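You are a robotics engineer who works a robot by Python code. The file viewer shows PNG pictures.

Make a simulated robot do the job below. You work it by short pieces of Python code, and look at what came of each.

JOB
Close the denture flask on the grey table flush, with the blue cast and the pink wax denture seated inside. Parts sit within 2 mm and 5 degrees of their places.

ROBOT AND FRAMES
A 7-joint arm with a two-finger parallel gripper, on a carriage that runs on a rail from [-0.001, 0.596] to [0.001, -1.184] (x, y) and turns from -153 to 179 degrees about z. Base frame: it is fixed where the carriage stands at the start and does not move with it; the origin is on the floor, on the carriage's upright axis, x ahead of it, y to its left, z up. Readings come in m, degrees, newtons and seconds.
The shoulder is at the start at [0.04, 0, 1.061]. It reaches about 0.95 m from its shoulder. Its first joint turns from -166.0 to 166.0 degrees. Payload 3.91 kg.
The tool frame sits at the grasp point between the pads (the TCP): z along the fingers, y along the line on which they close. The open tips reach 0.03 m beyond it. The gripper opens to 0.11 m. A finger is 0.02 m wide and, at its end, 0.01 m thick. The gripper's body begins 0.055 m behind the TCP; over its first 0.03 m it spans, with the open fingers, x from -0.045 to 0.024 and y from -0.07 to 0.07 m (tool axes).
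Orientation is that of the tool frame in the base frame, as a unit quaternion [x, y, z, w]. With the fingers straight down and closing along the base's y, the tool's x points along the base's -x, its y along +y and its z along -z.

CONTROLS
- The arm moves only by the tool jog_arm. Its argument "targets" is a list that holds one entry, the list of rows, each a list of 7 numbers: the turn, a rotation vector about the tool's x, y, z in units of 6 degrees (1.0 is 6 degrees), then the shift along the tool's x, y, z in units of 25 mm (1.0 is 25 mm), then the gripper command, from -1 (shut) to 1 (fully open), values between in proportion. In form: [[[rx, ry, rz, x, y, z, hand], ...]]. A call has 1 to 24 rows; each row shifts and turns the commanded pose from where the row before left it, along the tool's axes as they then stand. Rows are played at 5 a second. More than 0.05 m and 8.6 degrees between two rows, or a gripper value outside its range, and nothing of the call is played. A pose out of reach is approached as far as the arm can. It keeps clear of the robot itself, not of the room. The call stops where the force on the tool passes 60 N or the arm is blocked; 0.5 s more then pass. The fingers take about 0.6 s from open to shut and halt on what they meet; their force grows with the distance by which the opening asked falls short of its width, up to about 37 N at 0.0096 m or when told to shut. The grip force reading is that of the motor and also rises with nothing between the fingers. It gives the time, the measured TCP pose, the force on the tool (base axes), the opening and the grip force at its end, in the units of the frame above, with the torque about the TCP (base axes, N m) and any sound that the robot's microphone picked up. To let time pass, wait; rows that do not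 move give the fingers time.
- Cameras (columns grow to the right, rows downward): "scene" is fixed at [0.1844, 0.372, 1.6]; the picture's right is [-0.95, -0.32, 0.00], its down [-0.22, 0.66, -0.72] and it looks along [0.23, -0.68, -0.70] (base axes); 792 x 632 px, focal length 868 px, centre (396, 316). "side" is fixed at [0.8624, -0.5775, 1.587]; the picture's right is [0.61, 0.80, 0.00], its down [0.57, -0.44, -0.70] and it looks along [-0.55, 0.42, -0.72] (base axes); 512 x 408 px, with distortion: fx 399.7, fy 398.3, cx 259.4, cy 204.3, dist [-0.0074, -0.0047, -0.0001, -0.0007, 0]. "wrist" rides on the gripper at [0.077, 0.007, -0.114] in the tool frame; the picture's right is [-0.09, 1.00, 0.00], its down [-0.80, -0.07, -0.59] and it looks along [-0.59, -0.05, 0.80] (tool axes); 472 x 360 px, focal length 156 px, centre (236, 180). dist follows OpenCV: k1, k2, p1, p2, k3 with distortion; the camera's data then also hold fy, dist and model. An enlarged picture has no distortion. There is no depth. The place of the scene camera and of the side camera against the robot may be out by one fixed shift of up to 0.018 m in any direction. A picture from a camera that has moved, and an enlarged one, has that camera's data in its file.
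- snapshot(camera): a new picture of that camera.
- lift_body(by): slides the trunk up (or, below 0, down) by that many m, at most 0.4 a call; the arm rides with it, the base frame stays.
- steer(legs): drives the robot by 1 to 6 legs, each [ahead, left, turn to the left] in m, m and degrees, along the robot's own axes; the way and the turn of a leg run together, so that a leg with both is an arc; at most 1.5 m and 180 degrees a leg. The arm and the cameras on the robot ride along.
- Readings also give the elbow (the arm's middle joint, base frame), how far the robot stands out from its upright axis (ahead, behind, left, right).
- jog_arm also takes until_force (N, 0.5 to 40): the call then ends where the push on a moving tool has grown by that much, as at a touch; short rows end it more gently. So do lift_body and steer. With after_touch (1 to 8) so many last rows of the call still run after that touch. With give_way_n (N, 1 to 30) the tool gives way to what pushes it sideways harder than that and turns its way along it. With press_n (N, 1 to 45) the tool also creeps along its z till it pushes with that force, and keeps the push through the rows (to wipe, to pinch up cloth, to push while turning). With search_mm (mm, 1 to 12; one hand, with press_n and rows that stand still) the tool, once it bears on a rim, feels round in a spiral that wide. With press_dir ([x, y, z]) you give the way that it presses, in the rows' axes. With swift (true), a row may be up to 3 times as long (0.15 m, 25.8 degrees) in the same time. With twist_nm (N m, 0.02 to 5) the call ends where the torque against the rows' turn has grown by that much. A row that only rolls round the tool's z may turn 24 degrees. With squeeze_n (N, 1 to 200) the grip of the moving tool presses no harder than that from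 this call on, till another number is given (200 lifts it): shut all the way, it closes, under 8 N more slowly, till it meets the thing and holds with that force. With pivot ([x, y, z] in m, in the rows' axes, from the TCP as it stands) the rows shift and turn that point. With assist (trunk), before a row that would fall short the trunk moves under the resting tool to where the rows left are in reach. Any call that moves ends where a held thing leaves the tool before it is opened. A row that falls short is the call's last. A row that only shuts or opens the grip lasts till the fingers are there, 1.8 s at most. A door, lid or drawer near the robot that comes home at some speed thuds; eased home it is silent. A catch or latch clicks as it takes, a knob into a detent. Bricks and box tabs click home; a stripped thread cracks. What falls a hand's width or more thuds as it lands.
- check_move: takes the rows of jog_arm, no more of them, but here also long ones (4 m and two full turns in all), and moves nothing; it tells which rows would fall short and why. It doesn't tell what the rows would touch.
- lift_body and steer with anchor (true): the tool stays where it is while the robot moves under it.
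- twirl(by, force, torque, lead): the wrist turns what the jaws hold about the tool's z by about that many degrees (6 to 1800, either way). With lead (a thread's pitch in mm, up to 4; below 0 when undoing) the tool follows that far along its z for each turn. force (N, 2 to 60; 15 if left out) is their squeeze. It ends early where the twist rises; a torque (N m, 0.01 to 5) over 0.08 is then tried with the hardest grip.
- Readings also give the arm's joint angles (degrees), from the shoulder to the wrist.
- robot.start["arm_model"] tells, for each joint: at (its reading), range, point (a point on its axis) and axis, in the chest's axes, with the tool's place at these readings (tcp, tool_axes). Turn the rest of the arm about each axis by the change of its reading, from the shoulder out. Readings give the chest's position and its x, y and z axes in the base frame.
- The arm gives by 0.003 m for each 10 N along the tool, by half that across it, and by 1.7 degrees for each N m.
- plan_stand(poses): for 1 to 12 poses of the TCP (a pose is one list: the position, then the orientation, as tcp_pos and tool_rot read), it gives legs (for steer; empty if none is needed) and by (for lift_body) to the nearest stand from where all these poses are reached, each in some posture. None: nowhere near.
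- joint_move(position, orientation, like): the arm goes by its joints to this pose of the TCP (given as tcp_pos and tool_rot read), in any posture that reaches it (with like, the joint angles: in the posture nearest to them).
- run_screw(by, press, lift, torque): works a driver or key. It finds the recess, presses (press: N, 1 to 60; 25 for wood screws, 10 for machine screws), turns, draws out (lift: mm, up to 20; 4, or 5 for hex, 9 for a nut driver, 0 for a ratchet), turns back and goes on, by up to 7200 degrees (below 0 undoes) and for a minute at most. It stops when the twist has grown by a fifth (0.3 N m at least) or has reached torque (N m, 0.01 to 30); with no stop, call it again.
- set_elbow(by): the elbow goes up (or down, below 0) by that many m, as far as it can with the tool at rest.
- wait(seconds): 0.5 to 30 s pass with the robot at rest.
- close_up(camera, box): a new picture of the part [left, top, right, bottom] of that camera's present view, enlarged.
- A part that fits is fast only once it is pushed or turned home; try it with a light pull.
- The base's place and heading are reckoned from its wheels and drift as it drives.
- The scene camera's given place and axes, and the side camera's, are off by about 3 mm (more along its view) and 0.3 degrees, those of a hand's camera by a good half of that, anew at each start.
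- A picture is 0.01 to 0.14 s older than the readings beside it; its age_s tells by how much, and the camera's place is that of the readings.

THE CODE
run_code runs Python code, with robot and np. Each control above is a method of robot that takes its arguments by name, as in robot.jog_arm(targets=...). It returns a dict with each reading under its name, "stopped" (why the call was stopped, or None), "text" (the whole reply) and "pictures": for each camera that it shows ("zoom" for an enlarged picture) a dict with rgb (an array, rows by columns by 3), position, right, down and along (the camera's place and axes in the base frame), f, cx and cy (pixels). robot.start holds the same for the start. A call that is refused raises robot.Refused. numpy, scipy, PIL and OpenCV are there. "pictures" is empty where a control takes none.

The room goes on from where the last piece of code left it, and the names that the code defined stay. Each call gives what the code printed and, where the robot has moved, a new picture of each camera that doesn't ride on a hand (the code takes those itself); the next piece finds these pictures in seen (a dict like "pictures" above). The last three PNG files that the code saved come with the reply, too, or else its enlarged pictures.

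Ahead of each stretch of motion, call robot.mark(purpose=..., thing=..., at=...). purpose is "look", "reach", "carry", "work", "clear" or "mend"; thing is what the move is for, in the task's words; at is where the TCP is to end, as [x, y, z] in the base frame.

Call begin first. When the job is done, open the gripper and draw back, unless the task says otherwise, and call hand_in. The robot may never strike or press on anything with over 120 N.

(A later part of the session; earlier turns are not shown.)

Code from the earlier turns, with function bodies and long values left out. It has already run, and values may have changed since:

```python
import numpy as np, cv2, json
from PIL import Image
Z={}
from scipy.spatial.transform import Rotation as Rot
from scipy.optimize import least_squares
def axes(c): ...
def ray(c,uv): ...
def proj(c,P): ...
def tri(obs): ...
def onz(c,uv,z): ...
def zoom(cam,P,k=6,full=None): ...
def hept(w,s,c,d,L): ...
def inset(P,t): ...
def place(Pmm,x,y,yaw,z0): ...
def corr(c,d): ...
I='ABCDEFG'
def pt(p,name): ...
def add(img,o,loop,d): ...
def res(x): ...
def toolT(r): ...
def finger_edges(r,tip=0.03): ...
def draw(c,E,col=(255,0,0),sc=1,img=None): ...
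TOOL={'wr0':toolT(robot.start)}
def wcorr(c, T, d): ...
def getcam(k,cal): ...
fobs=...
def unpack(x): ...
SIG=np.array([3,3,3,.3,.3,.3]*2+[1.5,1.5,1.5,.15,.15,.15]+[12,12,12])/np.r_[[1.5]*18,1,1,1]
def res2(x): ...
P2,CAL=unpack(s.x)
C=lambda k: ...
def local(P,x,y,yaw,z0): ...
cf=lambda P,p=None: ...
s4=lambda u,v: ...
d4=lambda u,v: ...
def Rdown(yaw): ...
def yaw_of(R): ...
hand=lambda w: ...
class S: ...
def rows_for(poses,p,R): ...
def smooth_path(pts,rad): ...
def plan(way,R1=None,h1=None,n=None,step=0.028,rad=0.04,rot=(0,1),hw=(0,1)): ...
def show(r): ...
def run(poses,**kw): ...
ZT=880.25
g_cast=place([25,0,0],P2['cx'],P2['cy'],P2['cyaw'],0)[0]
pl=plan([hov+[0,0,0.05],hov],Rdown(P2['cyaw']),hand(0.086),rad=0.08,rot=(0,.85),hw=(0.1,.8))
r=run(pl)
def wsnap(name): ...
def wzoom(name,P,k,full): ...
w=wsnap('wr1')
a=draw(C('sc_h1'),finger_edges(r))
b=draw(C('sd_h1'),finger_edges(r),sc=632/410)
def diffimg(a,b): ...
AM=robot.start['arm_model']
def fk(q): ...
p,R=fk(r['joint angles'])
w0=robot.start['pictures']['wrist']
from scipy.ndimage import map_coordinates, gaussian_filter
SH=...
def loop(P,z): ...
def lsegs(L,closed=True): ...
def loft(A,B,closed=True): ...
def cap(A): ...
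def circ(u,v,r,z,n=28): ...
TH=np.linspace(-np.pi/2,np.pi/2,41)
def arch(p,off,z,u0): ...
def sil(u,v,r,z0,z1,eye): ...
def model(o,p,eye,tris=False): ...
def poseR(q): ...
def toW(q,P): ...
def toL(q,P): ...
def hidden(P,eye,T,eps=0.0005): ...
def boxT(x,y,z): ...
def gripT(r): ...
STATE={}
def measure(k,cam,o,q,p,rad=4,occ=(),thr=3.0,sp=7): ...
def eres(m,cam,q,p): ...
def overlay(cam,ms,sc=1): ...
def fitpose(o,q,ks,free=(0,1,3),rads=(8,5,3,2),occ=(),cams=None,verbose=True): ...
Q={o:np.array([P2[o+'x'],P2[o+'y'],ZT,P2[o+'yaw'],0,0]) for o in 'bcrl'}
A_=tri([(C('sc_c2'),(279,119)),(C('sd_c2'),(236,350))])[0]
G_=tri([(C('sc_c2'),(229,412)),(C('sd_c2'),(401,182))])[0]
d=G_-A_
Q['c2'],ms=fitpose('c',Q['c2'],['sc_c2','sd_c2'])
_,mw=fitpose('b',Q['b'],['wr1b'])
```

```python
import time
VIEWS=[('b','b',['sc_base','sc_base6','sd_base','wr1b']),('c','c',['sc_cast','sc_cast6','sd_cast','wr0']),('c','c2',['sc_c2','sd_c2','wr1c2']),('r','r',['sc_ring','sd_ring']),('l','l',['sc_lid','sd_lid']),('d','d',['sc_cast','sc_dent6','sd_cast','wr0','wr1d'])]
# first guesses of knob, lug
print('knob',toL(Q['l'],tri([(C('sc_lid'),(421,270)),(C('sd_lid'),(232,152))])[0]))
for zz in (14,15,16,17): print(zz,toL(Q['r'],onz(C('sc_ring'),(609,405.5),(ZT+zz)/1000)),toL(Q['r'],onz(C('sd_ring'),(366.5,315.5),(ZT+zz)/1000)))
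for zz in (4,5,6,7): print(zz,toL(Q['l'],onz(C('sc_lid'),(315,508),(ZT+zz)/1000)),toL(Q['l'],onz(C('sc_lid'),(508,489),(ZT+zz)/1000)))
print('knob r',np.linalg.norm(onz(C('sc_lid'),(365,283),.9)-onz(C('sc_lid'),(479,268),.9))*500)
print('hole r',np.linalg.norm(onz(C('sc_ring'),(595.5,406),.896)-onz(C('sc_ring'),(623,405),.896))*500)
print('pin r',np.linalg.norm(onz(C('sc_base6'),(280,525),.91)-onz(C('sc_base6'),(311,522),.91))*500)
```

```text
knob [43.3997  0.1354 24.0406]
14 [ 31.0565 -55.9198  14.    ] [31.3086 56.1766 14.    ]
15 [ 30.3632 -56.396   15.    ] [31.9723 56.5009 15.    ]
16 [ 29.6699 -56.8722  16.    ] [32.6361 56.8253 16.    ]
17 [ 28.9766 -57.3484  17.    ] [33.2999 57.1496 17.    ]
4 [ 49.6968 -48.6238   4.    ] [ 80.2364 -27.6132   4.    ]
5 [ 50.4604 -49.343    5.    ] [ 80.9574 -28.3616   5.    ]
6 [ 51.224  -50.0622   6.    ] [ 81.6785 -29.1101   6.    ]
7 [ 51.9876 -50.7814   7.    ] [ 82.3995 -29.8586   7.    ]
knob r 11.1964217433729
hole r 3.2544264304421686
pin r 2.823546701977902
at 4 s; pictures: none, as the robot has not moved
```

```python
SH.update(ku=43.4,kr=11.1,kh=14.,lugh=14.,holer=3.25,pinr=2.85)
SNAP={'wr0':0,'wr1':1,'wr1c':1,'wr1b':1,'wr1d':1,'wr1c2':1};WN={0:np.zeros(6),1:np.zeros(6)}
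def getcam2(k,cal,wn):
    if k[:2]=='wr': return wcorr(Z[k],TOOL[k],cal['wr']+wn.get(SNAP.get(k),0))
    return getcam(k,cal)
C=lambda k:getcam2(k,CAL,WN)
p_,R_=toolT(r);g=r['grip_width']/2;sc_=632/410
fobs2=fobs+[('sc_h1',p_+R_@[0,g+.0095,.0295],(393,513),5),('sd_h1',p_+R_@[-.0095,-g-.0005,.0295],((1099-792)/sc_,379/sc_),2),('sd_h1',p_+R_@[-.0095,g+.0005,.0295],((1343-792)/sc_,177/sc_),2),('sd_h1',p_+R_@[.0095,g+.0005,.0295],((1286-792)/sc_,138/sc_),2)]
def bundle(VIEWS,skeys,rads=(5,3,2,2),occ={}):
    global ZT
    qs=sorted(set(v[1] for v in VIEWS));wk=sorted(WN)
    def unp(x):
        i=0;p=dict(SH);p.update(zip(skeys,x[:len(skeys)]));i=len(skeys);zt=x[i];i+=1;q={}
        for n in qs: q[n]=np.array([x[i],x[i+1],zt,x[i+2],0,0]);i+=3
        wn={}
        for n in wk: wn[n]=x[i:i+6];i+=6
        return p,zt,q,wn,{'sc':x[-21:-15],'sd':x[-15:-9],'wr':x[-9:-3],'sh':x[-3:]}
    x=np.r_[[SH[k] for k in skeys],ZT,np.ravel([Q[n][[0,1,3]] for n in qs]),np.ravel([WN[n] for n in wk]),CAL['sc'],CAL['sd'],CAL['wr'],CAL['sh']];s0=x[:len(skeys)].copy()
    for it,rad in enumerate(rads):
        p,zt,q,wn,cal=unp(x);ms=[]
        for o,n,ks in VIEWS:
            for k in ks:
                cam=getcam2(k,cal,wn)
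                qq=fitpose(o,q[n],[k],cams={k:cam},verbose=False)[0] if it==0 else q[n]
                ms.append((n,measure(k,cam,o,qq,p,rad,occ.get(k,()))))
        def f(x):
            p,zt,q,wn,cal=unp(x)
            rr=[eres(m,getcam2(m['k'],cal,wn),q[n],p) for n,m in ms];e=np.concatenate(rr);c=rad/5
            e=np.sign(e)*c*np.sqrt(np.log1p((e/c)**2))
            ff=np.ravel([(proj(getcam2(img,cal,wn),P)[0]-np.array(uv))/s for img,P,uv,s in fobs2])
            return np.r_[e,ff,x[-21:]/SIG,np.ravel([wn[n]/np.array([.5,.5,.5,.1,.1,.1]) for n in wk]),(x[:len(skeys)]-s0)/1.0]
        s=least_squares(f,x,max_nfev=6,x_scale='jac');x=s.x
    p,zt,q,wn,cal=unp(x);SH.update(p);ZT=zt;Q.update(q);WN.update(wn);CAL.update(cal)
    print({k:round(float(v),2) for k,v in SH.items()});print('ZT',ZT);print(Q);print(WN);print(CAL)
    print([(n,m['k'],len(m['t']),round(float(np.median(np.abs(eres(m,C(m['k']),Q[n],SH)))),2)) for n,m in ms])
    print([(img,(proj(C(img),P)[0]-np.array(uv)).round(1)) for img,P,uv,s in fobs2])
    return ms
t0=time.time()
ms=bundle(VIEWS,[k for k in SH if k not in('pd','pinh','kh','bb','dh')]);print(time.time()-t0)
Image.fromarray(np.vstack([np.hstack([overlay(C(k),[m for n,m in ms if m['k']==k]) for k in row]) for row in(('sc_base','sc_cast'),('sc_ring','sc_lid'))])).save('a.png')
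```

```text
{'w': 50.07, 's': 51.16, 'c': 81.36, 'd': 29.07, 'L': 89.66, 'bh': 22.07, 'rh': 36.05, 'wall': 5.04, 'cw': 37.07, 'cs': 34.03, 'cc': 57.08, 'cd': 21.03, 'cL': 63.09, 'ch': 17.07, 'cch': 1.01, 'cb': 1.42, 'pu': 13.02, 'pcl': 1.91, 'pch': 1.36, 'pchz': 2.08, 'pd': 9.4, 'pinu': 31.07, 'pinv': 56.01, 'pinh': 22.1, 'pinr': 2.99, 'lugr': 9.06, 'lugh': 14.07, 'holer': 3.31, 'lh': 10.16, 'lch': 1.0, 'lt': 4.09, 'ku': 43.08, 'kr': 11.02, 'kh': 14.0, 'u0': 13.61, 'ea': 37.38, 'eb': 22.94, 'rt': 2.23, 'rb': 4.53, 'rdh': 6.98, 'rch': 1.31, 'rwall': 5.16, 'dw': 8.02, 'dw2': 5.23, 'dh': 11.5, 'bb': 0.8, 'rbb': 0.11}
ZT 880.518587076442
{'b': array([466.28  , -60.7582, 880.5186, 191.9391,   0.    ,   0.    ]), 'c': array([ 404.9466, -227.0622,  880.5186,  190.9504,    0.    ,    0.    ]), 'r': array([585.0829, -93.0296, 880.5186, 270.2299,   0.    ,   0.    ]), 'l': array([ 702.9808, -278.0757,  880.5186,  171.9544,    0.    ,    0.    ]), 'd': array([ 415.3582, -293.5377,  880.5186,  266.7706,    0.    ,    0.    ]), 'c2': array([ 465.9958, -233.4883,  880.5186,  194.0778,    0.    ,    0.    ])}
{0: array([-0.3423,  0.3344,  0.1703, -0.1014,  0.0086,  0.0048]), 1: array([-0.0074, -0.3501,  0.0229,  0.06  ,  0.0635, -0.059 ])}
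{'sc': array([ 0.472 ,  0.721 , -0.1644, -0.1509, -0.0295,  0.0829]), 'sd': array([-0.2882, -0.9237,  0.1789,  0.1624, -0.0045,  0.0627]), 'wr': array([-1.3987, -0.063 ,  0.7728, -0.0414,  0.0721, -0.0542]), 'sh': array([ 6.6775, -7.3473,  0.4923])}
[('b', 'sc_base', 590, 0.1), ('b', 'sc_base6', 753, 0.09), ('b', 'sd_base', 303, 0.15), ('b', 'wr1b', 193, 0.13), ('c', 'sc_cast', 422, 0.08), ('c', 'sc_cast6', 738, 0.1), ('c', 'sd_cast', 295, 0.08), ('c', 'wr0', 232, 0.09), ('c2', 'sc_c2', 465, 0.08), ('c2', 'sd_c2', 229, 0.78), ('c2', 'wr1c2', 314, 0.07), ('r', 'sc_ring', 676, 0.12), ('r', 'sd_ring', 458, 0.11), ('l', 'sc_lid', 464, 0.1), ('l', 'sd_lid', 284, 0.09), ('d', 'sc_cast', 61, 0.11), ('d', 'sc_dent6', 102, 0.27), ('d', 'sd_cast', 45, 0.05), ('d', 'wr0', 40, 0.08), ('d', 'wr1d', 37, 0.09)]
[('sc_grip', array([-4.5, -0.5])), ('sd_grip', array([2.4, 0. ])), ('sd_grip', array([-1.9,  1.8])), ('sd_grip', array([-1.2, -0.2])), ('sc_h1', array([-1.7, -0.9])), ('sd_h1', array([ 0.4, -2.2])), ('sd_h1', array([0.2, 0.4])), ('sd_h1', array([0. , 1.5]))]
32.59458637237549
at 4 s; pictures: a.png
```

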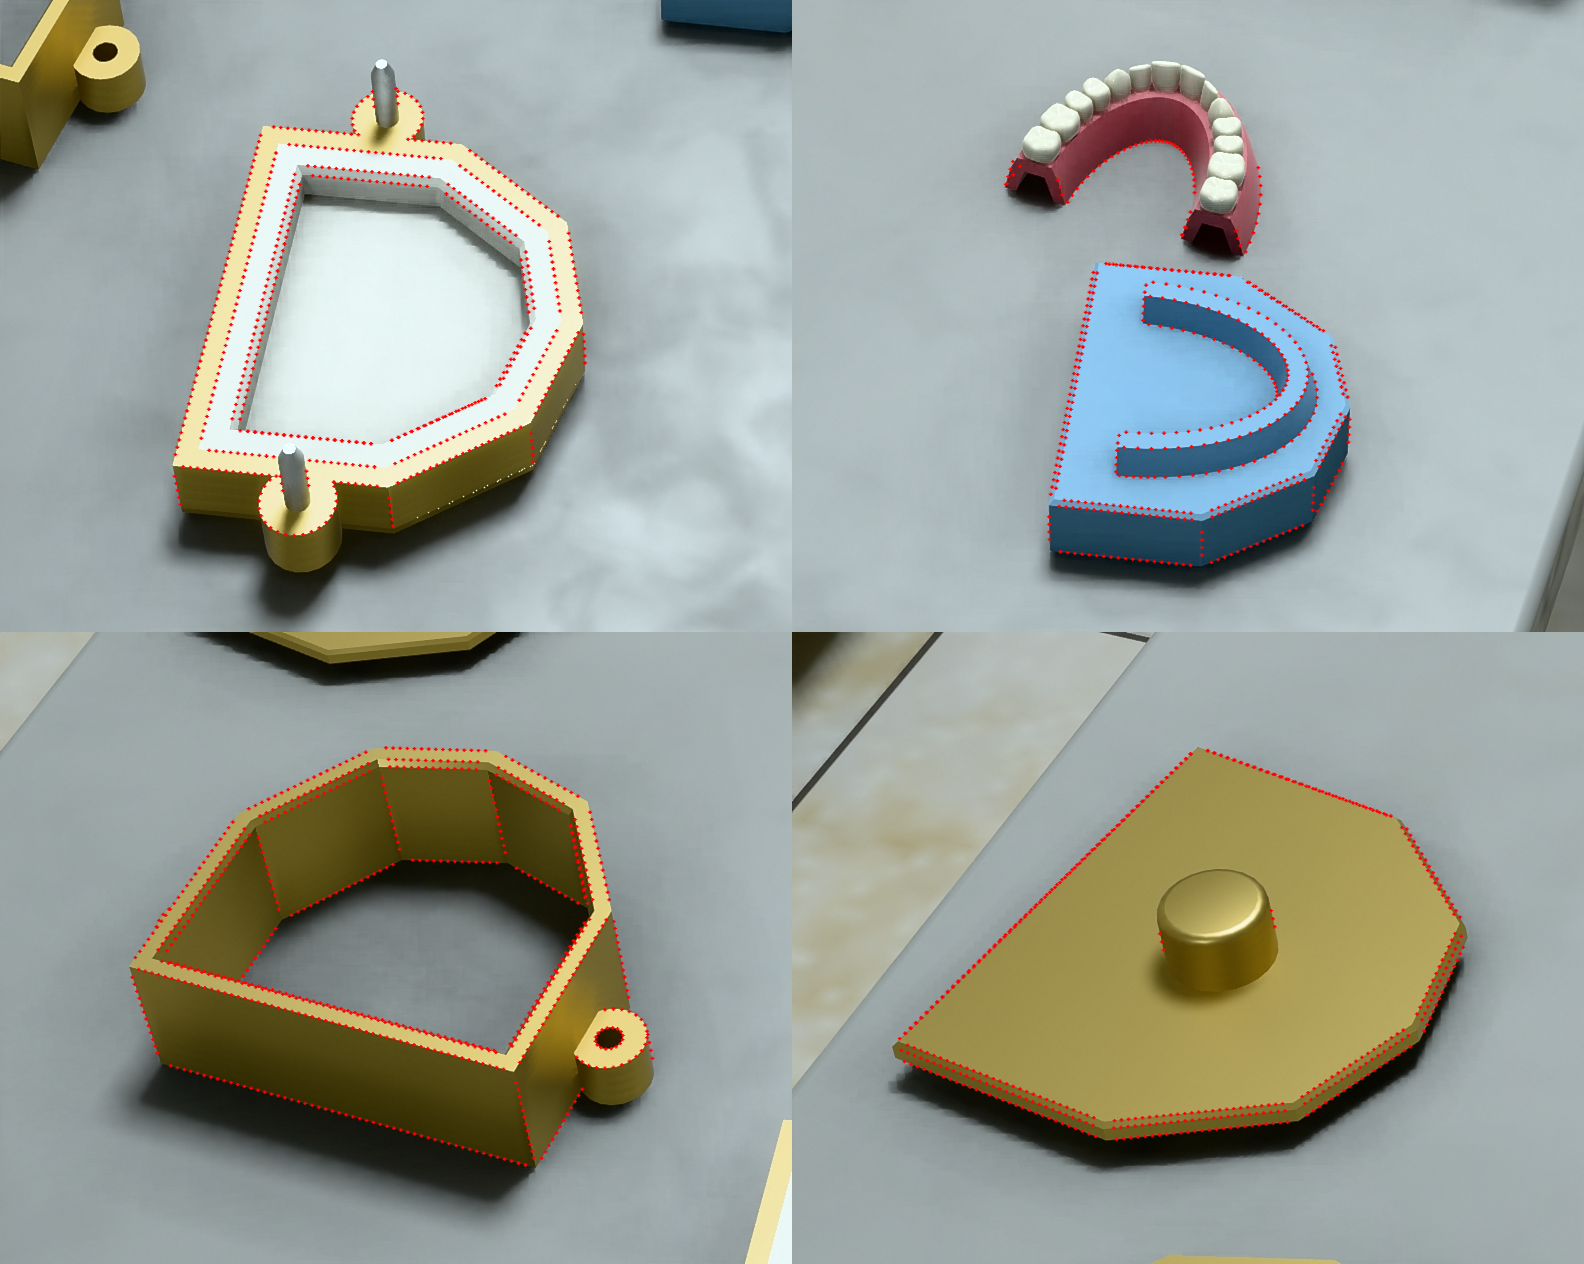

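```python
for zz in (11,12,13): print(zz,toL(Q['b'],onz(C('wr1b'),(617/2,475/2),(ZT+zz)/1000)),toL(Q['b'],onz(C('sc_base6'),(309,155),(ZT+zz)/1000)))
S.p=np.array([.3800,-.2315,.9570]);S.R=Rdown(190.75)
g_cast=toW(Q['c2'],np.array([24,0,18-6+30.]))
robot.mark(purpose='reach',thing='blue cast',at=g_cast.tolist())
r=run(plan([g_cast+[0,0,.032],g_cast+[0,0,.015]],Rdown(Q['c2'][3]),hand(0.082),step=.016,rad=.025,rot=(0,.8),hw=(0.1,.4)))
NS=[1]
def look(tag,wr={},sc={},sd={}):
    NS[0]+=1;n=NS[0];WN[n]=np.zeros(6);w=wsnap('wr'+tag);STATE['wr'+tag]=S.last;SNAP['wr'+tag]=n
    for k,(P,f) in wr.items(): wzoom('wr'+tag+k,P,f,w);STATE['wr'+tag+k]=S.last;SNAP['wr'+tag+k]=n
    for k,(P,f) in sc.items(): Z['sc'+tag+k]=zoom('scene',P,f);STATE['sc'+tag+k]=S.last
    for k,(P,f) in sd.items(): Z['sd'+tag+k]=zoom('side',P,f);STATE['sd'+tag+k]=S.last
    p,R=fk(S.last['joint angles']);print('fk',p*1000,'%.2f'%yaw_of(R),np.degrees(R[:2,2]))
    Rc=axes(w).T@MOUNT;pc=w['position']-Rc@np.array([.0773,.0064,-.1135]);print('from cam',pc*1000,'%.2f'%yaw_of(Rc),np.degrees(Rc[:2,2]))
MOUNT=axes(dict(right=[-.0872,.9962,-.001],down=[-.8007,-.0707,-.5949],along=[-.5927,-.051,.8038]))
def sheet(ims,name,h=632):
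    Image.fromarray(np.hstack([cv2.resize(i,(int(i.shape[1]*h/i.shape[0]),h),interpolation=cv2.INTER_CUBIC) for i in ims])).save(name)
cc=toW(Q['c2'],np.array([30,0,15.]))
look('2',wr={'c':(cc,3.6)},sc={'c':(cc,5.5)},sd={'c':(cc,5.8)})
q1,m1=fitpose('c',Q['c2'],['sc2c','sd2c']);q2,m2=fitpose('c',Q['c2'],['wr2c'],free=(0,1,2,3))
sheet([draw(C('wr2c'),finger_edges(r),sc=2)],'a.png',720);sheet([draw(C('sc2c'),finger_edges(r)),draw(C('sd2c'),finger_edges(r),sc=2)],'b.png')
```

```text
11 [ 11.2344 -38.9308  11.    ] [12.375 38.257 11.   ]
12 [ 12.2664 -37.9161  12.    ] [12.6124 37.5346 12.    ]
13 [ 13.2984 -36.9013  13.    ] [12.8497 36.8123 13.    ]
t 5.2 stop None tcp [ 442.4 -239.8  936.9] cmd [ 442.7166 -239.326   937.5186] yaw 194.01 tilt [-0.37  0.19] F [0.7, 0.6, 0.8] T [-0.02, 0.01, 0.0] w 0.0821 gf 0.1
{"joints allow a turn about the tool's z of": [270.0, -180.0]}
fk [ 442.2732 -239.8071  937.6818] 193.91 [-0.2822  0.0535]
from cam [ 442.338  -239.2147  936.932 ] 193.93 [-0.3678  0.0974]
c ['sc2c', 'sd2c'] [ 465.99 -233.48  880.52  194.08    0.      0.  ] [(291, 0.08), (157, 0.13)]
c ['wr2c'] [ 465.27 -233.31  880.41  194.02    0.      0.  ] [(384, 0.1)]
at 5 s; pictures: scene, side, a.png, b.png
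```

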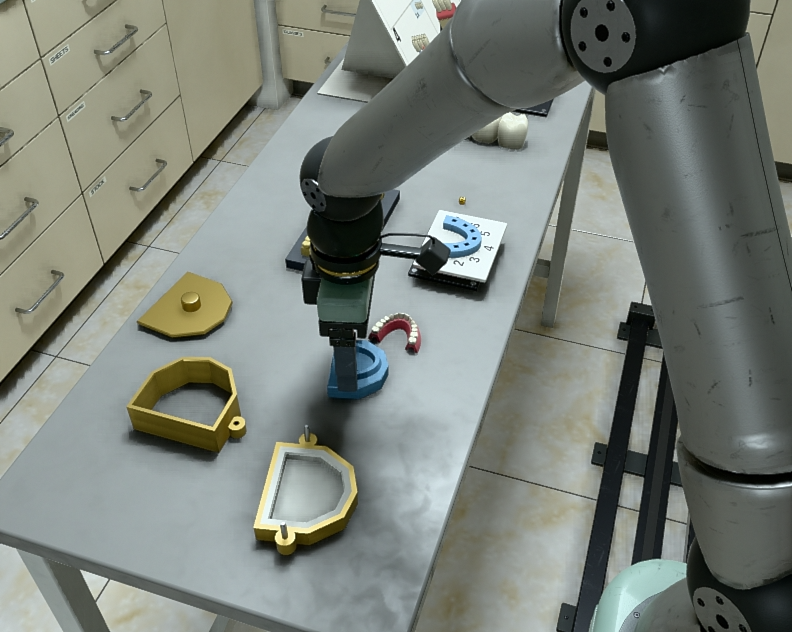

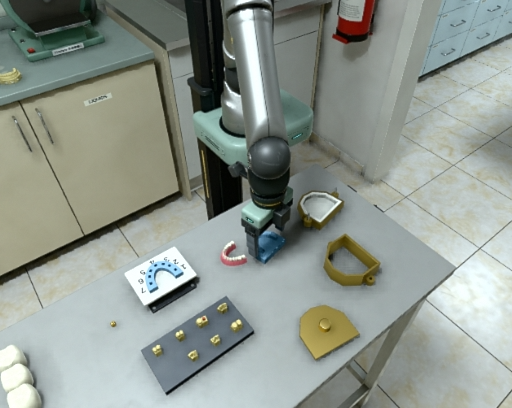

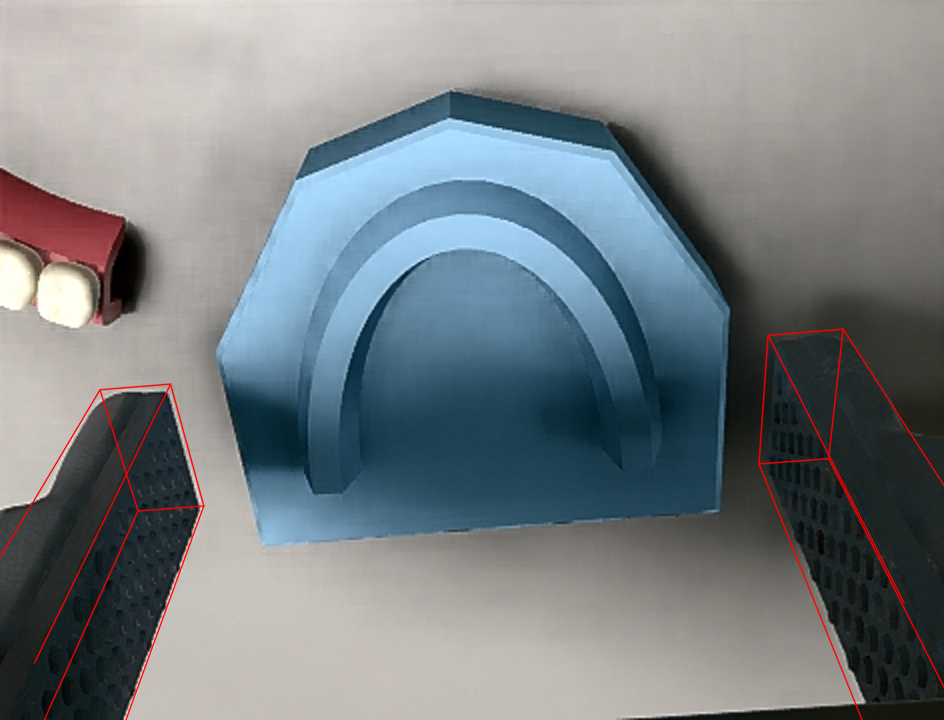

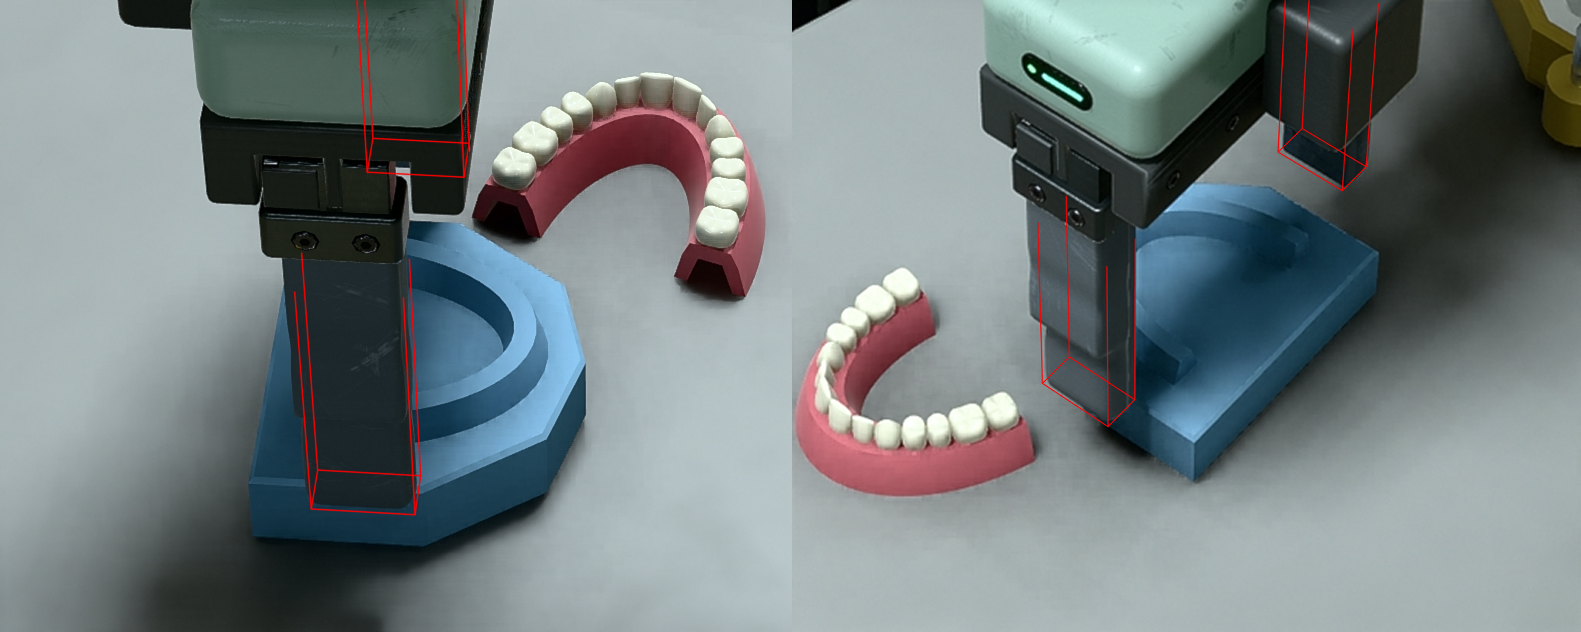

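```python
SH['pd']=10.
def est(r=None,w=None):
    r=r or S.last;p1,R1=toolT(r);p2,R2=fk(r['joint angles']);p2=p2+[0,0,r['chest position'][2]-1.0612];ps=[p1,p2];Rs=[R1,R2,R2]
    if w is not None:
        Rc=axes(w).T@MOUNT;ps.append(w['position']-Rc@np.array([.0773,.0064,-.1135]));Rs.append(Rc)
    return np.mean(ps,0),Rot.from_matrix(np.array(Rs)).mean().as_matrix()
def sync(tag=None):
    S.p,S.R=est(w=Z['wr'+tag] if tag else None);print('est',S.p*1000,'%.2f'%yaw_of(S.R),np.degrees(S.R[:2,2]))
sync('2')
pl=plan([g_cast],Rdown(Q['c2'][3]),n=4)
pl+=[(pl[-1][0],pl[-1][1],pl[-1][2])]+[(pl[-1][0],pl[-1][1],-1.)]*2
r=run(pl,squeeze_n=22)
look('3',wr={'c':(cc,3.6)},sc={'c':(cc,5.5),'b':([.42,-.068,.905],4.4)},sd={'c':(cc,5.8),'b':([.42,-.068,.905],5.8)})
sync('3')
q1,m1=fitpose('c',Q['c2'],['sc3c','sd3c'],free=range(6));q2,m2=fitpose('c',Q['c2'],['wr3c'],free=range(6));fitpose('b',Q['b'],['sc3b','sd3b'])
sheet([draw(C('wr3c'),finger_edges(r),sc=2)],'a.png',720);sheet([Z['sc3c']['rgb'],Z['sd3c']['rgb']],'b.png')
```

```text
est [ 442.3371 -239.6073  937.1713] 193.94 [-0.3253  0.0975]
t 7.2 stop None tcp [ 444.2 -239.1  921.4] cmd [ 442.7166 -239.326   922.5186] yaw 194.48 tilt [ 0.37 -0.18] F [0.7, 0.7, -0.9] T [0.01, -0.01, 0.01] w 0.0738 gf 21.2
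{'mean force': [0.03, 0.44, 0.04], "joints allow a turn about the tool's z of": [270.0, -180.0]}
fk [ 444.065  -238.9576  923.3078] 194.52 [ 0.3081 -0.2496]
from cam [ 444.2681 -238.3157  922.4855] 194.44 [ 0.4112 -0.2969]
est [ 444.1777 -238.7911  922.2644] 194.49 [ 0.3493 -0.245 ]
c ['sc3c', 'sd3c'] [ 466.17 -234.48  880.49  194.1     0.02    0.07] [(252, 0.07), (124, 0.14)]
c ['wr3c'] [ 465.91 -233.29  880.88  194.1     0.04   -0.24] [(370, 0.09)]
b ['sc3b', 'sd3b'] [466.29 -60.76 880.52 191.94   0.     0.  ] [(645, 0.09), (309, 0.1)]
at 7 s; pictures: scene, side, a.png, b.png
```

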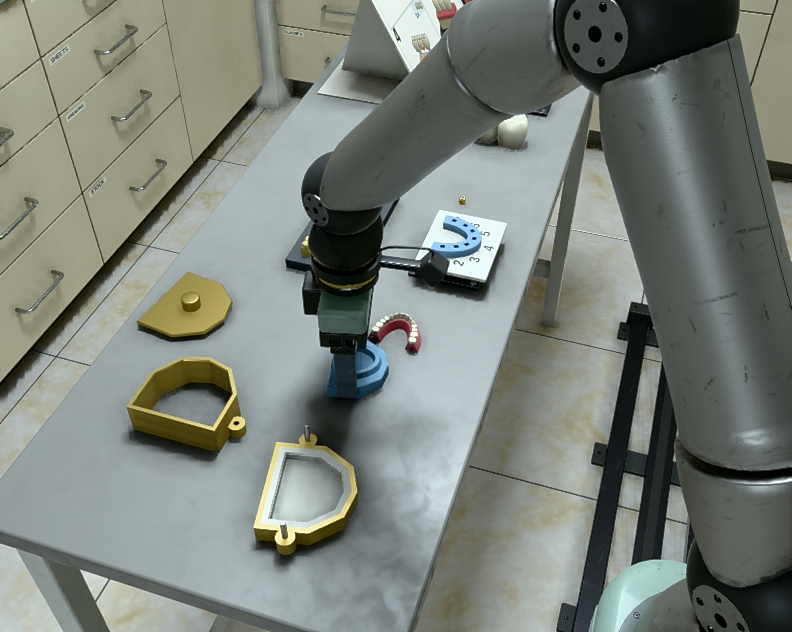

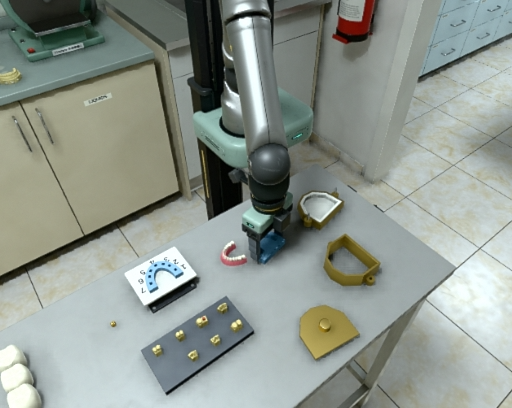

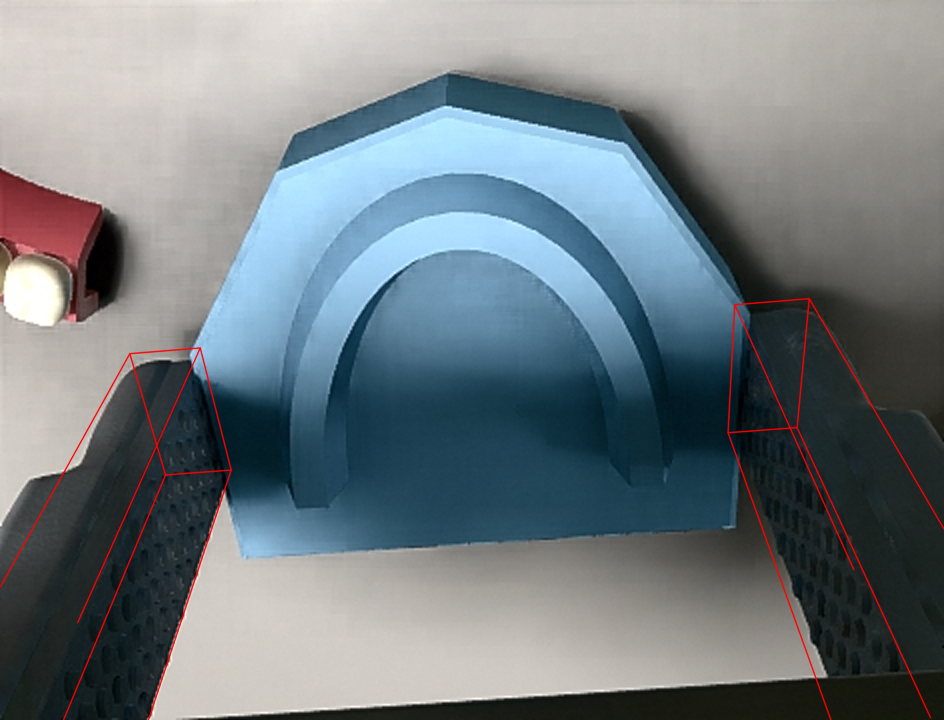

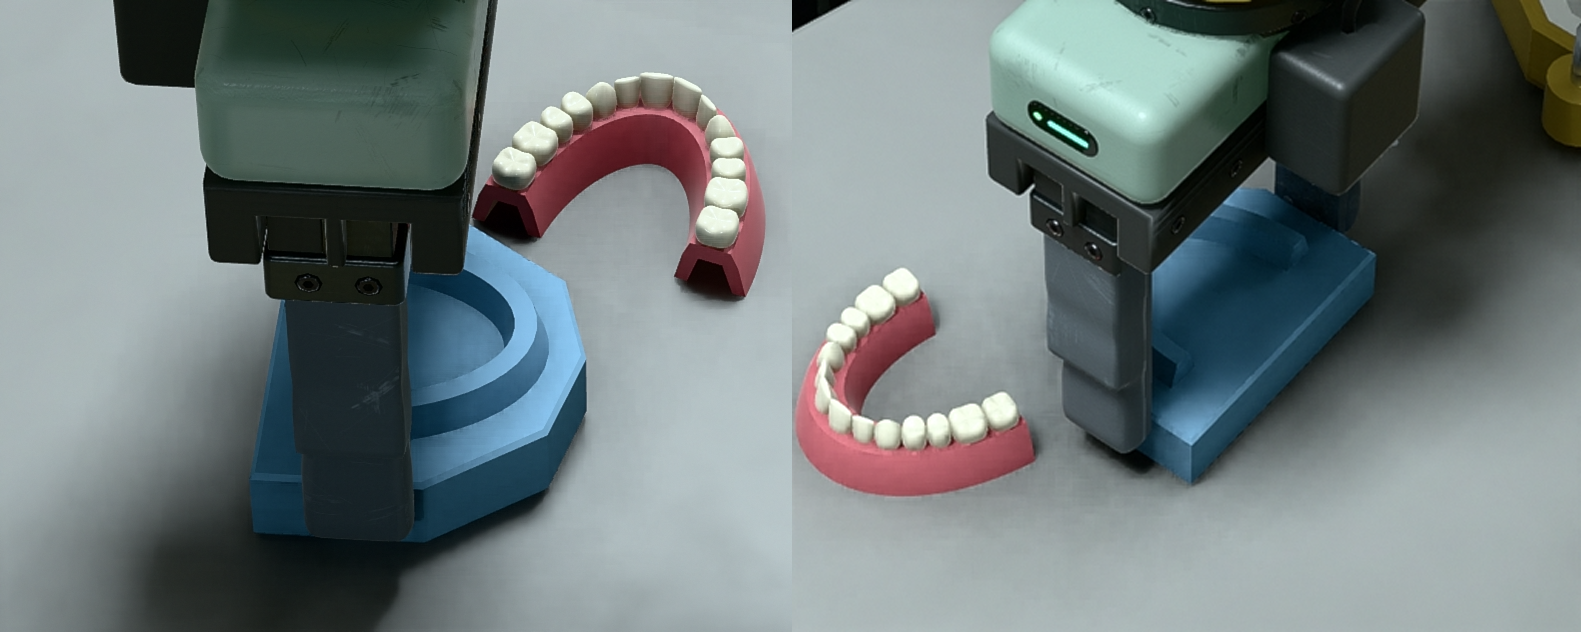

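```python
def onplane_tool(k,uv,ax,val):
    p,R=S.p,S.R;o,d=ray(C(k),uv);o=R.T@(o-p);d=R.T@d;return (o+d*(val-o[ax])/d[ax])*1000
for uv in [(752,312),(808,310),(875,407),(920,412),(190,362),(130,365),(80,466),(30,480)]: print(uv,onplane_tool('wr3c',np.array(uv)/2,0,0.0095))
def moved(qa,qb,lift=0):
    Rr=poseR(qb)@poseR(qa).T
    return Rr@(S.p-np.array(qa[:3])/1000)+np.array(qb[:3])/1000+[0,0,lift],Rr@S.R
qc=q1.copy();qc[4:]=0
qct=np.r_[toW(Q['b'],np.array([SH['pu'],0,12.]))*1000,Q['b'][3],0,0]
pf,Rf=moved(qc,qct);print(qct,pf)
robot.mark(purpose='carry',thing='blue cast',at=pf.tolist())
top=S.p[2]+0.062
pl=plan([[*S.p[:2],top],[*pf[:2],top],pf+[0,0,.015]],Rf,step=.02,rad=.028,rot=(.2,.7))
print(np.array([p for p,_,_ in pl])*1000)
r=run(pl+[pl[-1]]*2)
cc=toW(qct,np.array([30,0,22.]))
look('4',wr={'c':(cc,3.6),'b':(cc,2.5)},sc={'b':(cc,4.4)},sd={'b':(cc,5.8)})
qg=qct+[0,0,15,0,0,0]
q1,m1=fitpose('c',qg,['sc4b','sd4b'],free=range(6),rads=(12,8,5,3,2),occ=[('b',Q['b'])]);q2,m2=fitpose('c',q1,['wr4c'],free=range(6))
qb,mb=fitpose('b',Q['b'],['sc4b','sd4b'],occ=[('c',q1)]);qb2,mb2=fitpose('b',Q['b'],['wr4b'],free=range(6),occ=[('c',q2)])
sheet([overlay(C('wr4b'),mb2,2)],'a.png',720);sheet([overlay(C('sc4b'),[m1[0],mb[0]]),overlay(C('sd4b'),[m1[1],mb[1]],2)],'b.png')
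```

```text
(752, 312) [ 9.5    38.6731 29.2625]
(808, 310) [ 9.5    45.9548 28.4755]
(875, 407) [ 9.5    47.1914  1.4443]
(920, 412) [ 9.5    51.676  -0.4406]
(190, 362) [  9.5    -38.1184  27.8554]
(130, 365) [  9.5    -46.6711  28.4429]
(80, 466) [  9.5    -46.0721   1.8472]
(30, 480) [  9.5    -51.4048  -0.5258]
[453.5385 -63.4523 892.5186 191.9391   0.       0.    ] [ 0.4314 -0.0669  0.9343]
[[ 444.1777 -238.7911  924.5518]
 [ 444.1777 -238.7911  931.414 ]
 [ 444.1777 -238.7911  942.851 ]
 [ 444.1725 -238.7211  958.8619]
 [ 443.6926 -232.2687  976.7661]
 [ 442.3937 -214.8055  984.0944]
 [ 440.9519 -195.4211  984.2644]
 [ 439.5097 -176.0317  984.2644]
 [ 438.0676 -156.6424  984.2644]
 [ 436.6254 -137.253   984.2644]
 [ 435.1833 -117.8636  984.2644]
 [ 433.7411  -98.4743  984.2644]
 [ 432.3312  -79.5184  981.2225]
 [ 431.5556  -69.0902  969.6315]
 [ 431.3993  -66.9887  958.4449]
 [ 431.3949  -66.9305  951.5835]
 [ 431.3949  -66.9305  949.2961]]
t 11.1 stop None tcp [431.1 -66.6 949.1] cmd [431.3949 -66.9305 949.2961] yaw 192.52 tilt [0.46 0.05] F [0.3, 0.1, -0.9] T [0.01, -0.03, -0.01] w 0.0738 gf 21.8
{'mean force': [0.24, -0.32, -1.2], "joints allow a turn about the tool's z of": [250.0, -210.0]}
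fk [430.6955 -67.1566 950.9426] 192.53 [ 0.4707 -0.0544]
from cam [429.2399 -66.9349 951.1989] 192.36 [ 0.3853 -0.1159]
c ['sc4b', 'sd4b'] [452.5  -63.23 908.08 192.14   0.21  -0.15] [(233, 0.1), (118, 0.14)]
c ['wr4c'] [451.05 -62.58 909.6  192.02   0.18  -0.24] [(382, 0.1)]
b ['sc4b', 'sd4b'] [466.26 -60.75 880.52 191.93   0.     0.  ] [(318, 0.14), (203, 0.15)]
b ['wr4b'] [464.8  -60.12 882.12 191.9   -0.04  -0.08] [(152, 0.1)]
at 11 s; pictures: scene, side, a.png, b.png
```

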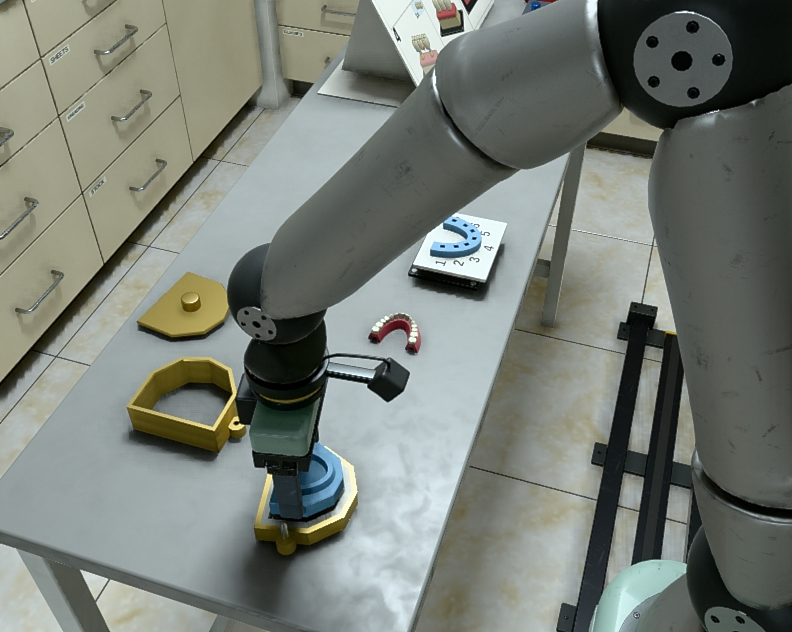

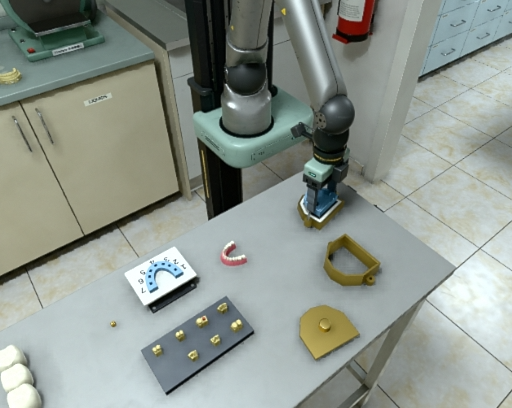

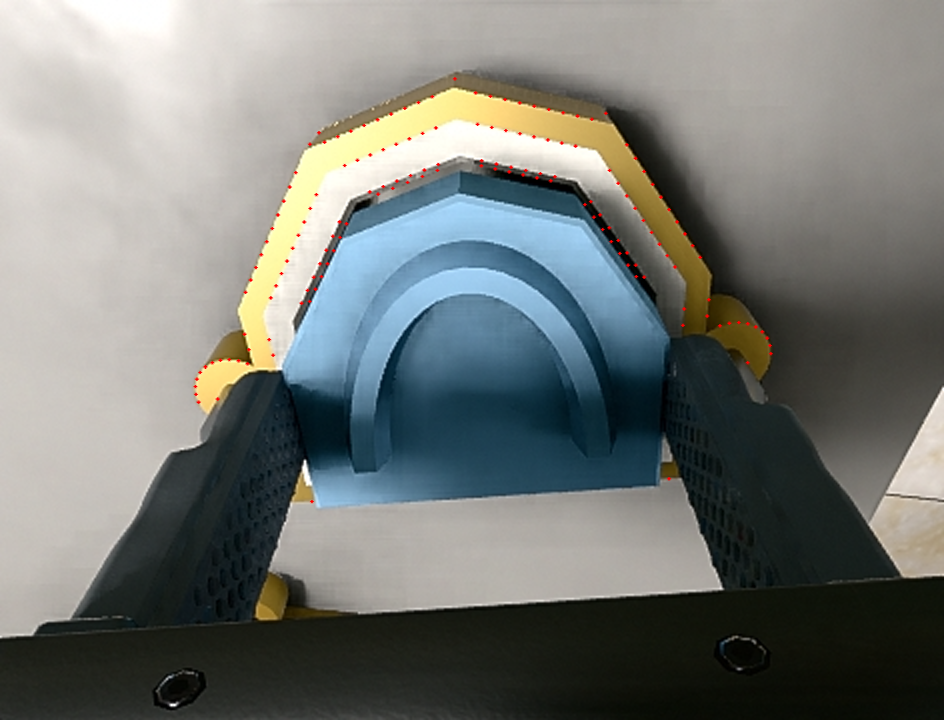

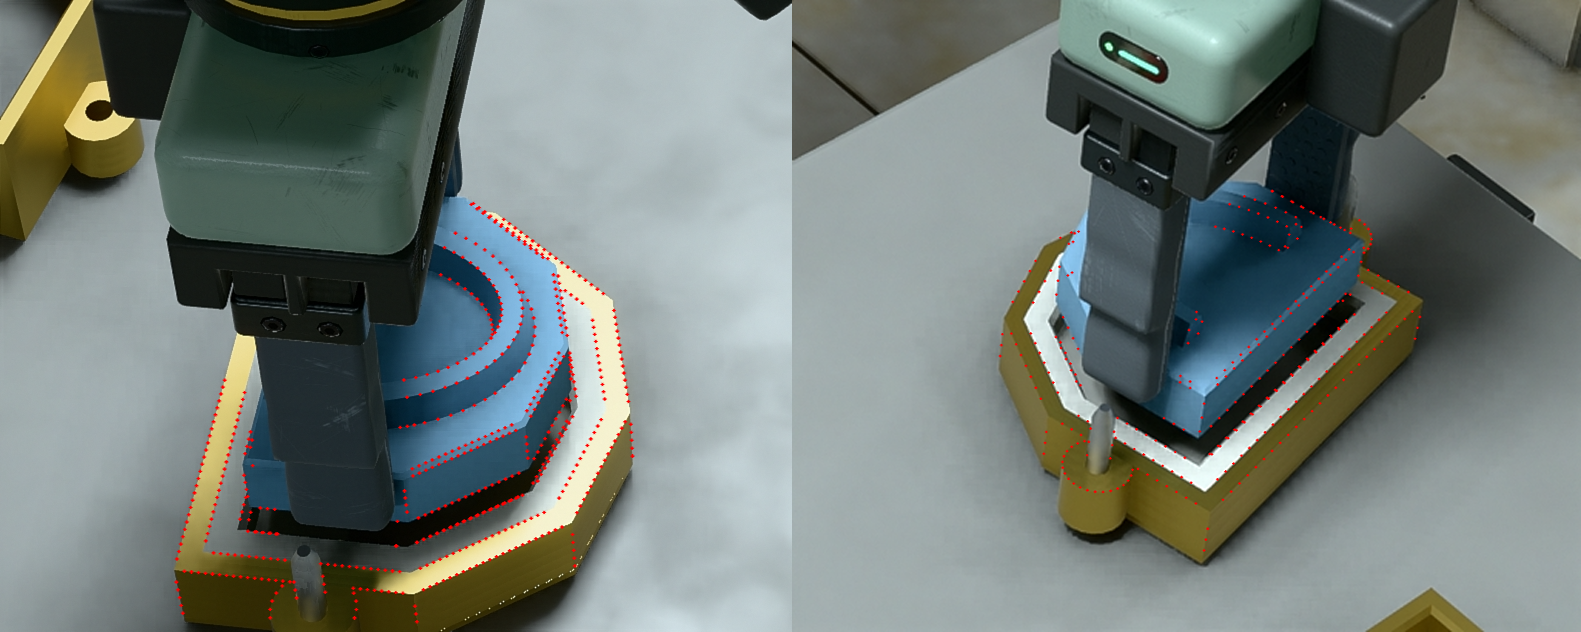

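```python
qc=q1.copy();qc[4:]=0
pf,Rf=moved(qc,qct);print(pf*1000)
pl=plan([pf+[0,0,.012],pf+[0,0,-.001]],Rf,n=9,rad=.002,rot=(0,.25))
r=run(pl+[pl[-1]]*2,until_force=6)
cc=toW(qct,np.array([30,0,15.]))
look('5',wr={'b':(cc,2.7)},sc={'b':(cc,4.4)},sd={'b':(cc,5.8)})
q1,m1=fitpose('c',qct,['sc5b','sd5b'],free=range(6),rads=(12,8,5,3,2),occ=[('b',Q['b'])]);q2,m2=fitpose('c',q1,['wr5b'],free=range(6),occ=[('b',Q['b'])])
qb,mb=fitpose('b',Q['b'],['sc5b','sd5b'],occ=[('c',q1)]);qb2,mb2=fitpose('b',Q['b'],['wr5b'],free=range(6),occ=[('c',q2)])
print(toL(qb,q1[:3]/1000),toL(qb2,q2[:3]/1000))
sheet([Z['sc5b']['rgb'],Z['sd5b']['rgb']],'b.png')
```

```text
[432.4238 -67.0811 933.7361]
t 13.5 stop None tcp [431.6 -68.7 934.1] cmd [432.4238 -67.0811 932.7361] yaw 191.93 tilt [ 0.37 -0.19] F [-0.8, 1.1, 1.9] T [-0.07, 0.05, -0.01] w 0.0738 gf 22.3
{'mean force': [-0.66, 0.63, 2.37], "joints allow a turn about the tool's z of": [250.0, -210.0]}
fk [431.9064 -68.0447 935.1181] 191.96 [ 0.3119 -0.222 ]
from cam [431.4133 -67.6512 935.5796] 191.95 [ 0.3859 -0.2489]
c ['sc5b', 'sd5b'] [454.09 -63.92 892.58 191.68   0.08  -0.1 ] [(201, 0.08), (82, 0.12)]
c ['wr5b'] [453.27 -63.49 894.   191.64   0.1   -0.27] [(284, 0.12)]
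b ['sc5b', 'sd5b'] [466.27 -60.78 880.52 191.93   0.     0.  ] [(332, 0.14), (188, 0.12)]
b ['wr5b'] [465.41 -60.38 882.06 191.89  -0.05  -0.14] [(228, 0.09)]
[12.5666  0.5621 12.0582] [12.4929  0.5522 11.9666]
at 14 s; pictures: scene, side, b.png
```

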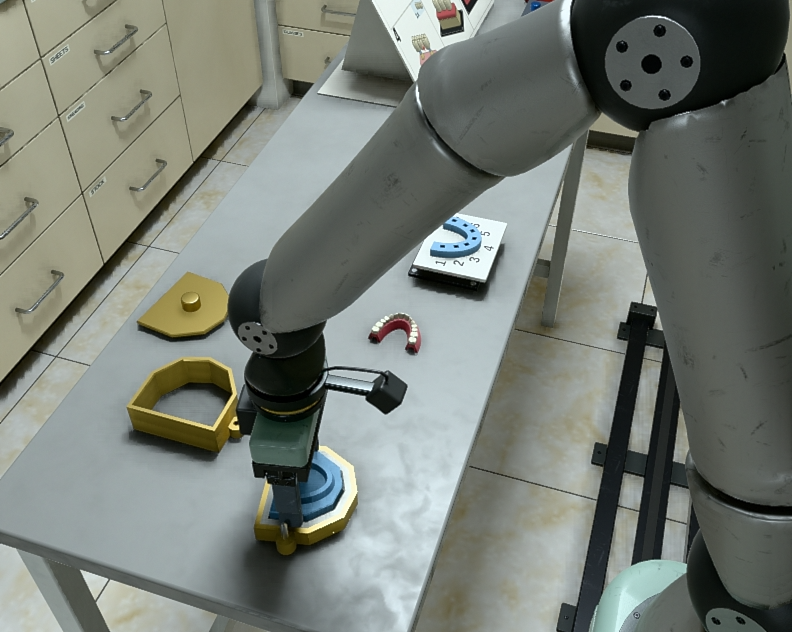

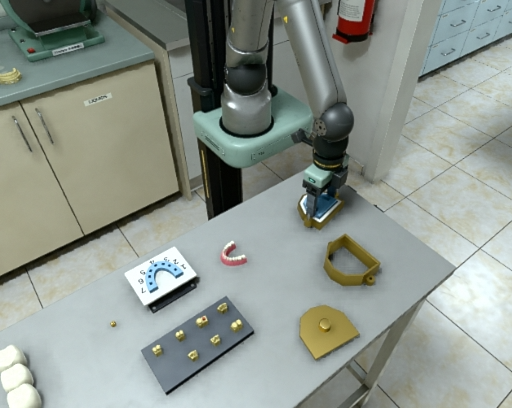

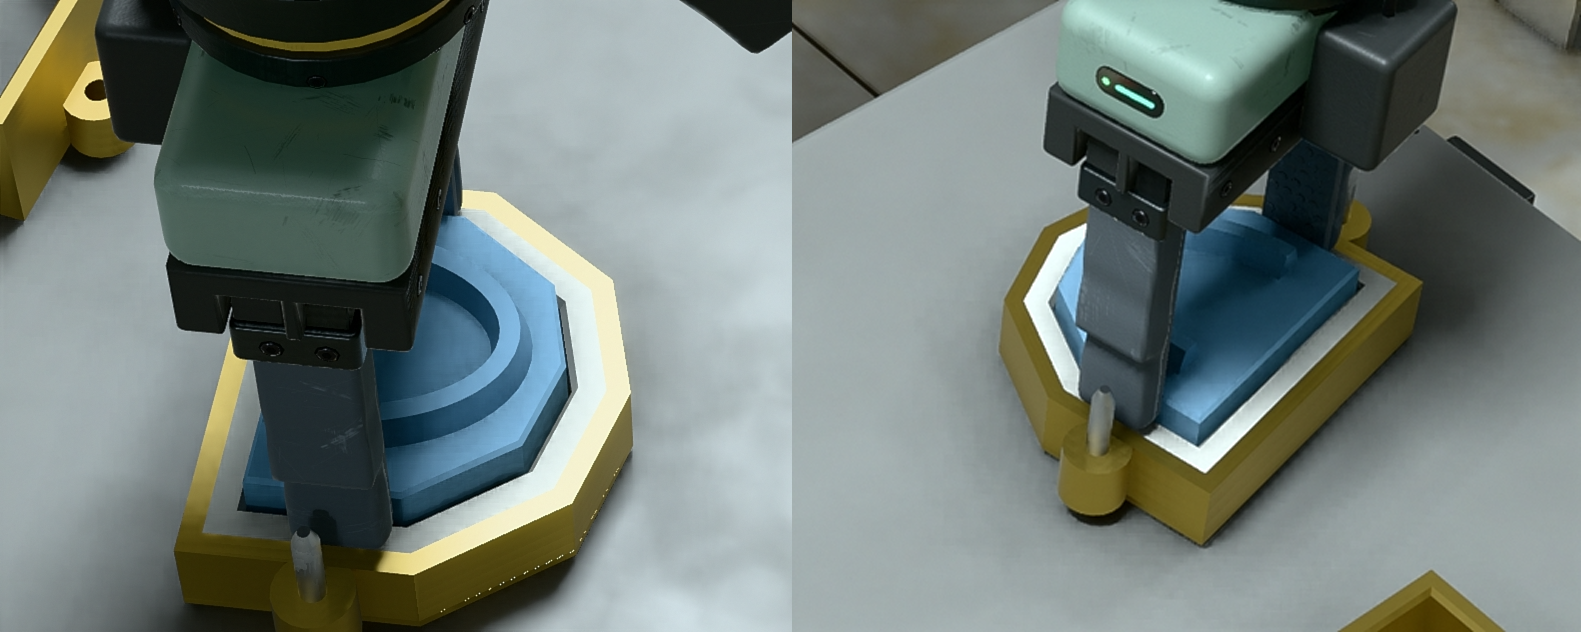

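```python
g_d=toW(Q['d'],np.array([34.2,0,2.5+30]));Rd=Rdown(Q['d'][3]-90)
robot.mark(purpose='clear',thing='blue cast',at=(S.p+[0,0,.001]).tolist())
r=run([(S.p+[0,0,.0005],S.R,hand(.080)),(S.p+[0,0,.001],S.R,hand(.080)),(S.p+[0,0,.001],S.R,hand(.080))])
assert r['grip_width']>0.077
robot.mark(purpose='reach',thing='pink wax denture',at=g_d.tolist())
pl=plan([[*S.p[:2],.980],[*g_d[:2],.975],g_d+[0,0,.023]],Rd,hand(.044),step=.026,rad=.025,rot=(.2,.8),hw=(.25,.75))
r=run(pl+[pl[-1]])
dd=toW(Q['d'],np.array([20,0,8.]))
look('6',wr={'d':(dd,4)},sc={'b':(cc,4.4),'d':(dd,5.9)},sd={'b':(cc,5.8),'d':(dd,5.8)})
Q['cs'],m1=fitpose('c',q1,['sc6b','sd6b'],free=range(6),occ=[('b',Q['b'])]);qb,mb=fitpose('b',Q['b'],['sc6b','sd6b'],occ=[('c',q1)])
qd,md=fitpose('d',Q['d'],['sc6d','sd6d']);qd2,md2=fitpose('d',Q['d'],['wr6d'],free=(0,1,2,3))
sheet([draw(C('wr6d'),finger_edges(r),sc=2,img=overlay(C('wr6d'),md2,2))],'a.png',720);sheet([draw(C('sc6d'),finger_edges(r)),draw(C('sd6d'),finger_edges(r),sc=2)],'b.png')
```

```text
t 14.5 stop None tcp [431.6 -68.7 933.8] cmd [432.4238 -67.0811 933.7361] yaw 191.93 tilt [ 0.25 -0.2 ] F [-0.3, -0.5, 0.5] T [0.01, 0.0, -0.01] w 0.0809 gf 0.0
{"joints allow a turn about the tool's z of": [250.0, -210.0]}
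t 18.4 stop None tcp [ 413.6 -328.5  935.2] cmd [ 413.4316 -327.6834  936.0186] yaw 176.79 tilt [ 0.11 -0.  ] F [-1.8, 0.8, -0.2] T [-0.02, -0.01, -0.01] w 0.043 gf 0.0
{"joints allow a turn about the tool's z of": [260.0, -180.0]}
fk [ 412.6501 -327.6955  936.1553] 176.83 [0.1789 0.0163]
from cam [ 413.2668 -327.8653  936.1716] 176.74 [0.1295 0.0121]
c ['sc6b', 'sd6b'] [454.13 -64.15 892.51 191.62   0.02  -0.  ] [(407, 0.07), (234, 0.09)]
b ['sc6b', 'sd6b'] [466.36 -60.99 880.52 191.91   0.     0.  ] [(511, 0.1), (261, 0.12)]
d ['sc6d', 'sd6d'] [ 415.37 -293.51  880.52  266.6     0.      0.  ] [(49, 0.15), (40, 0.09)]
d ['wr6d'] [ 415.58 -293.27  881.06  266.57    0.      0.  ] [(41, 0.07)]
at 18 s; pictures: scene, side, a.png, b.png
```

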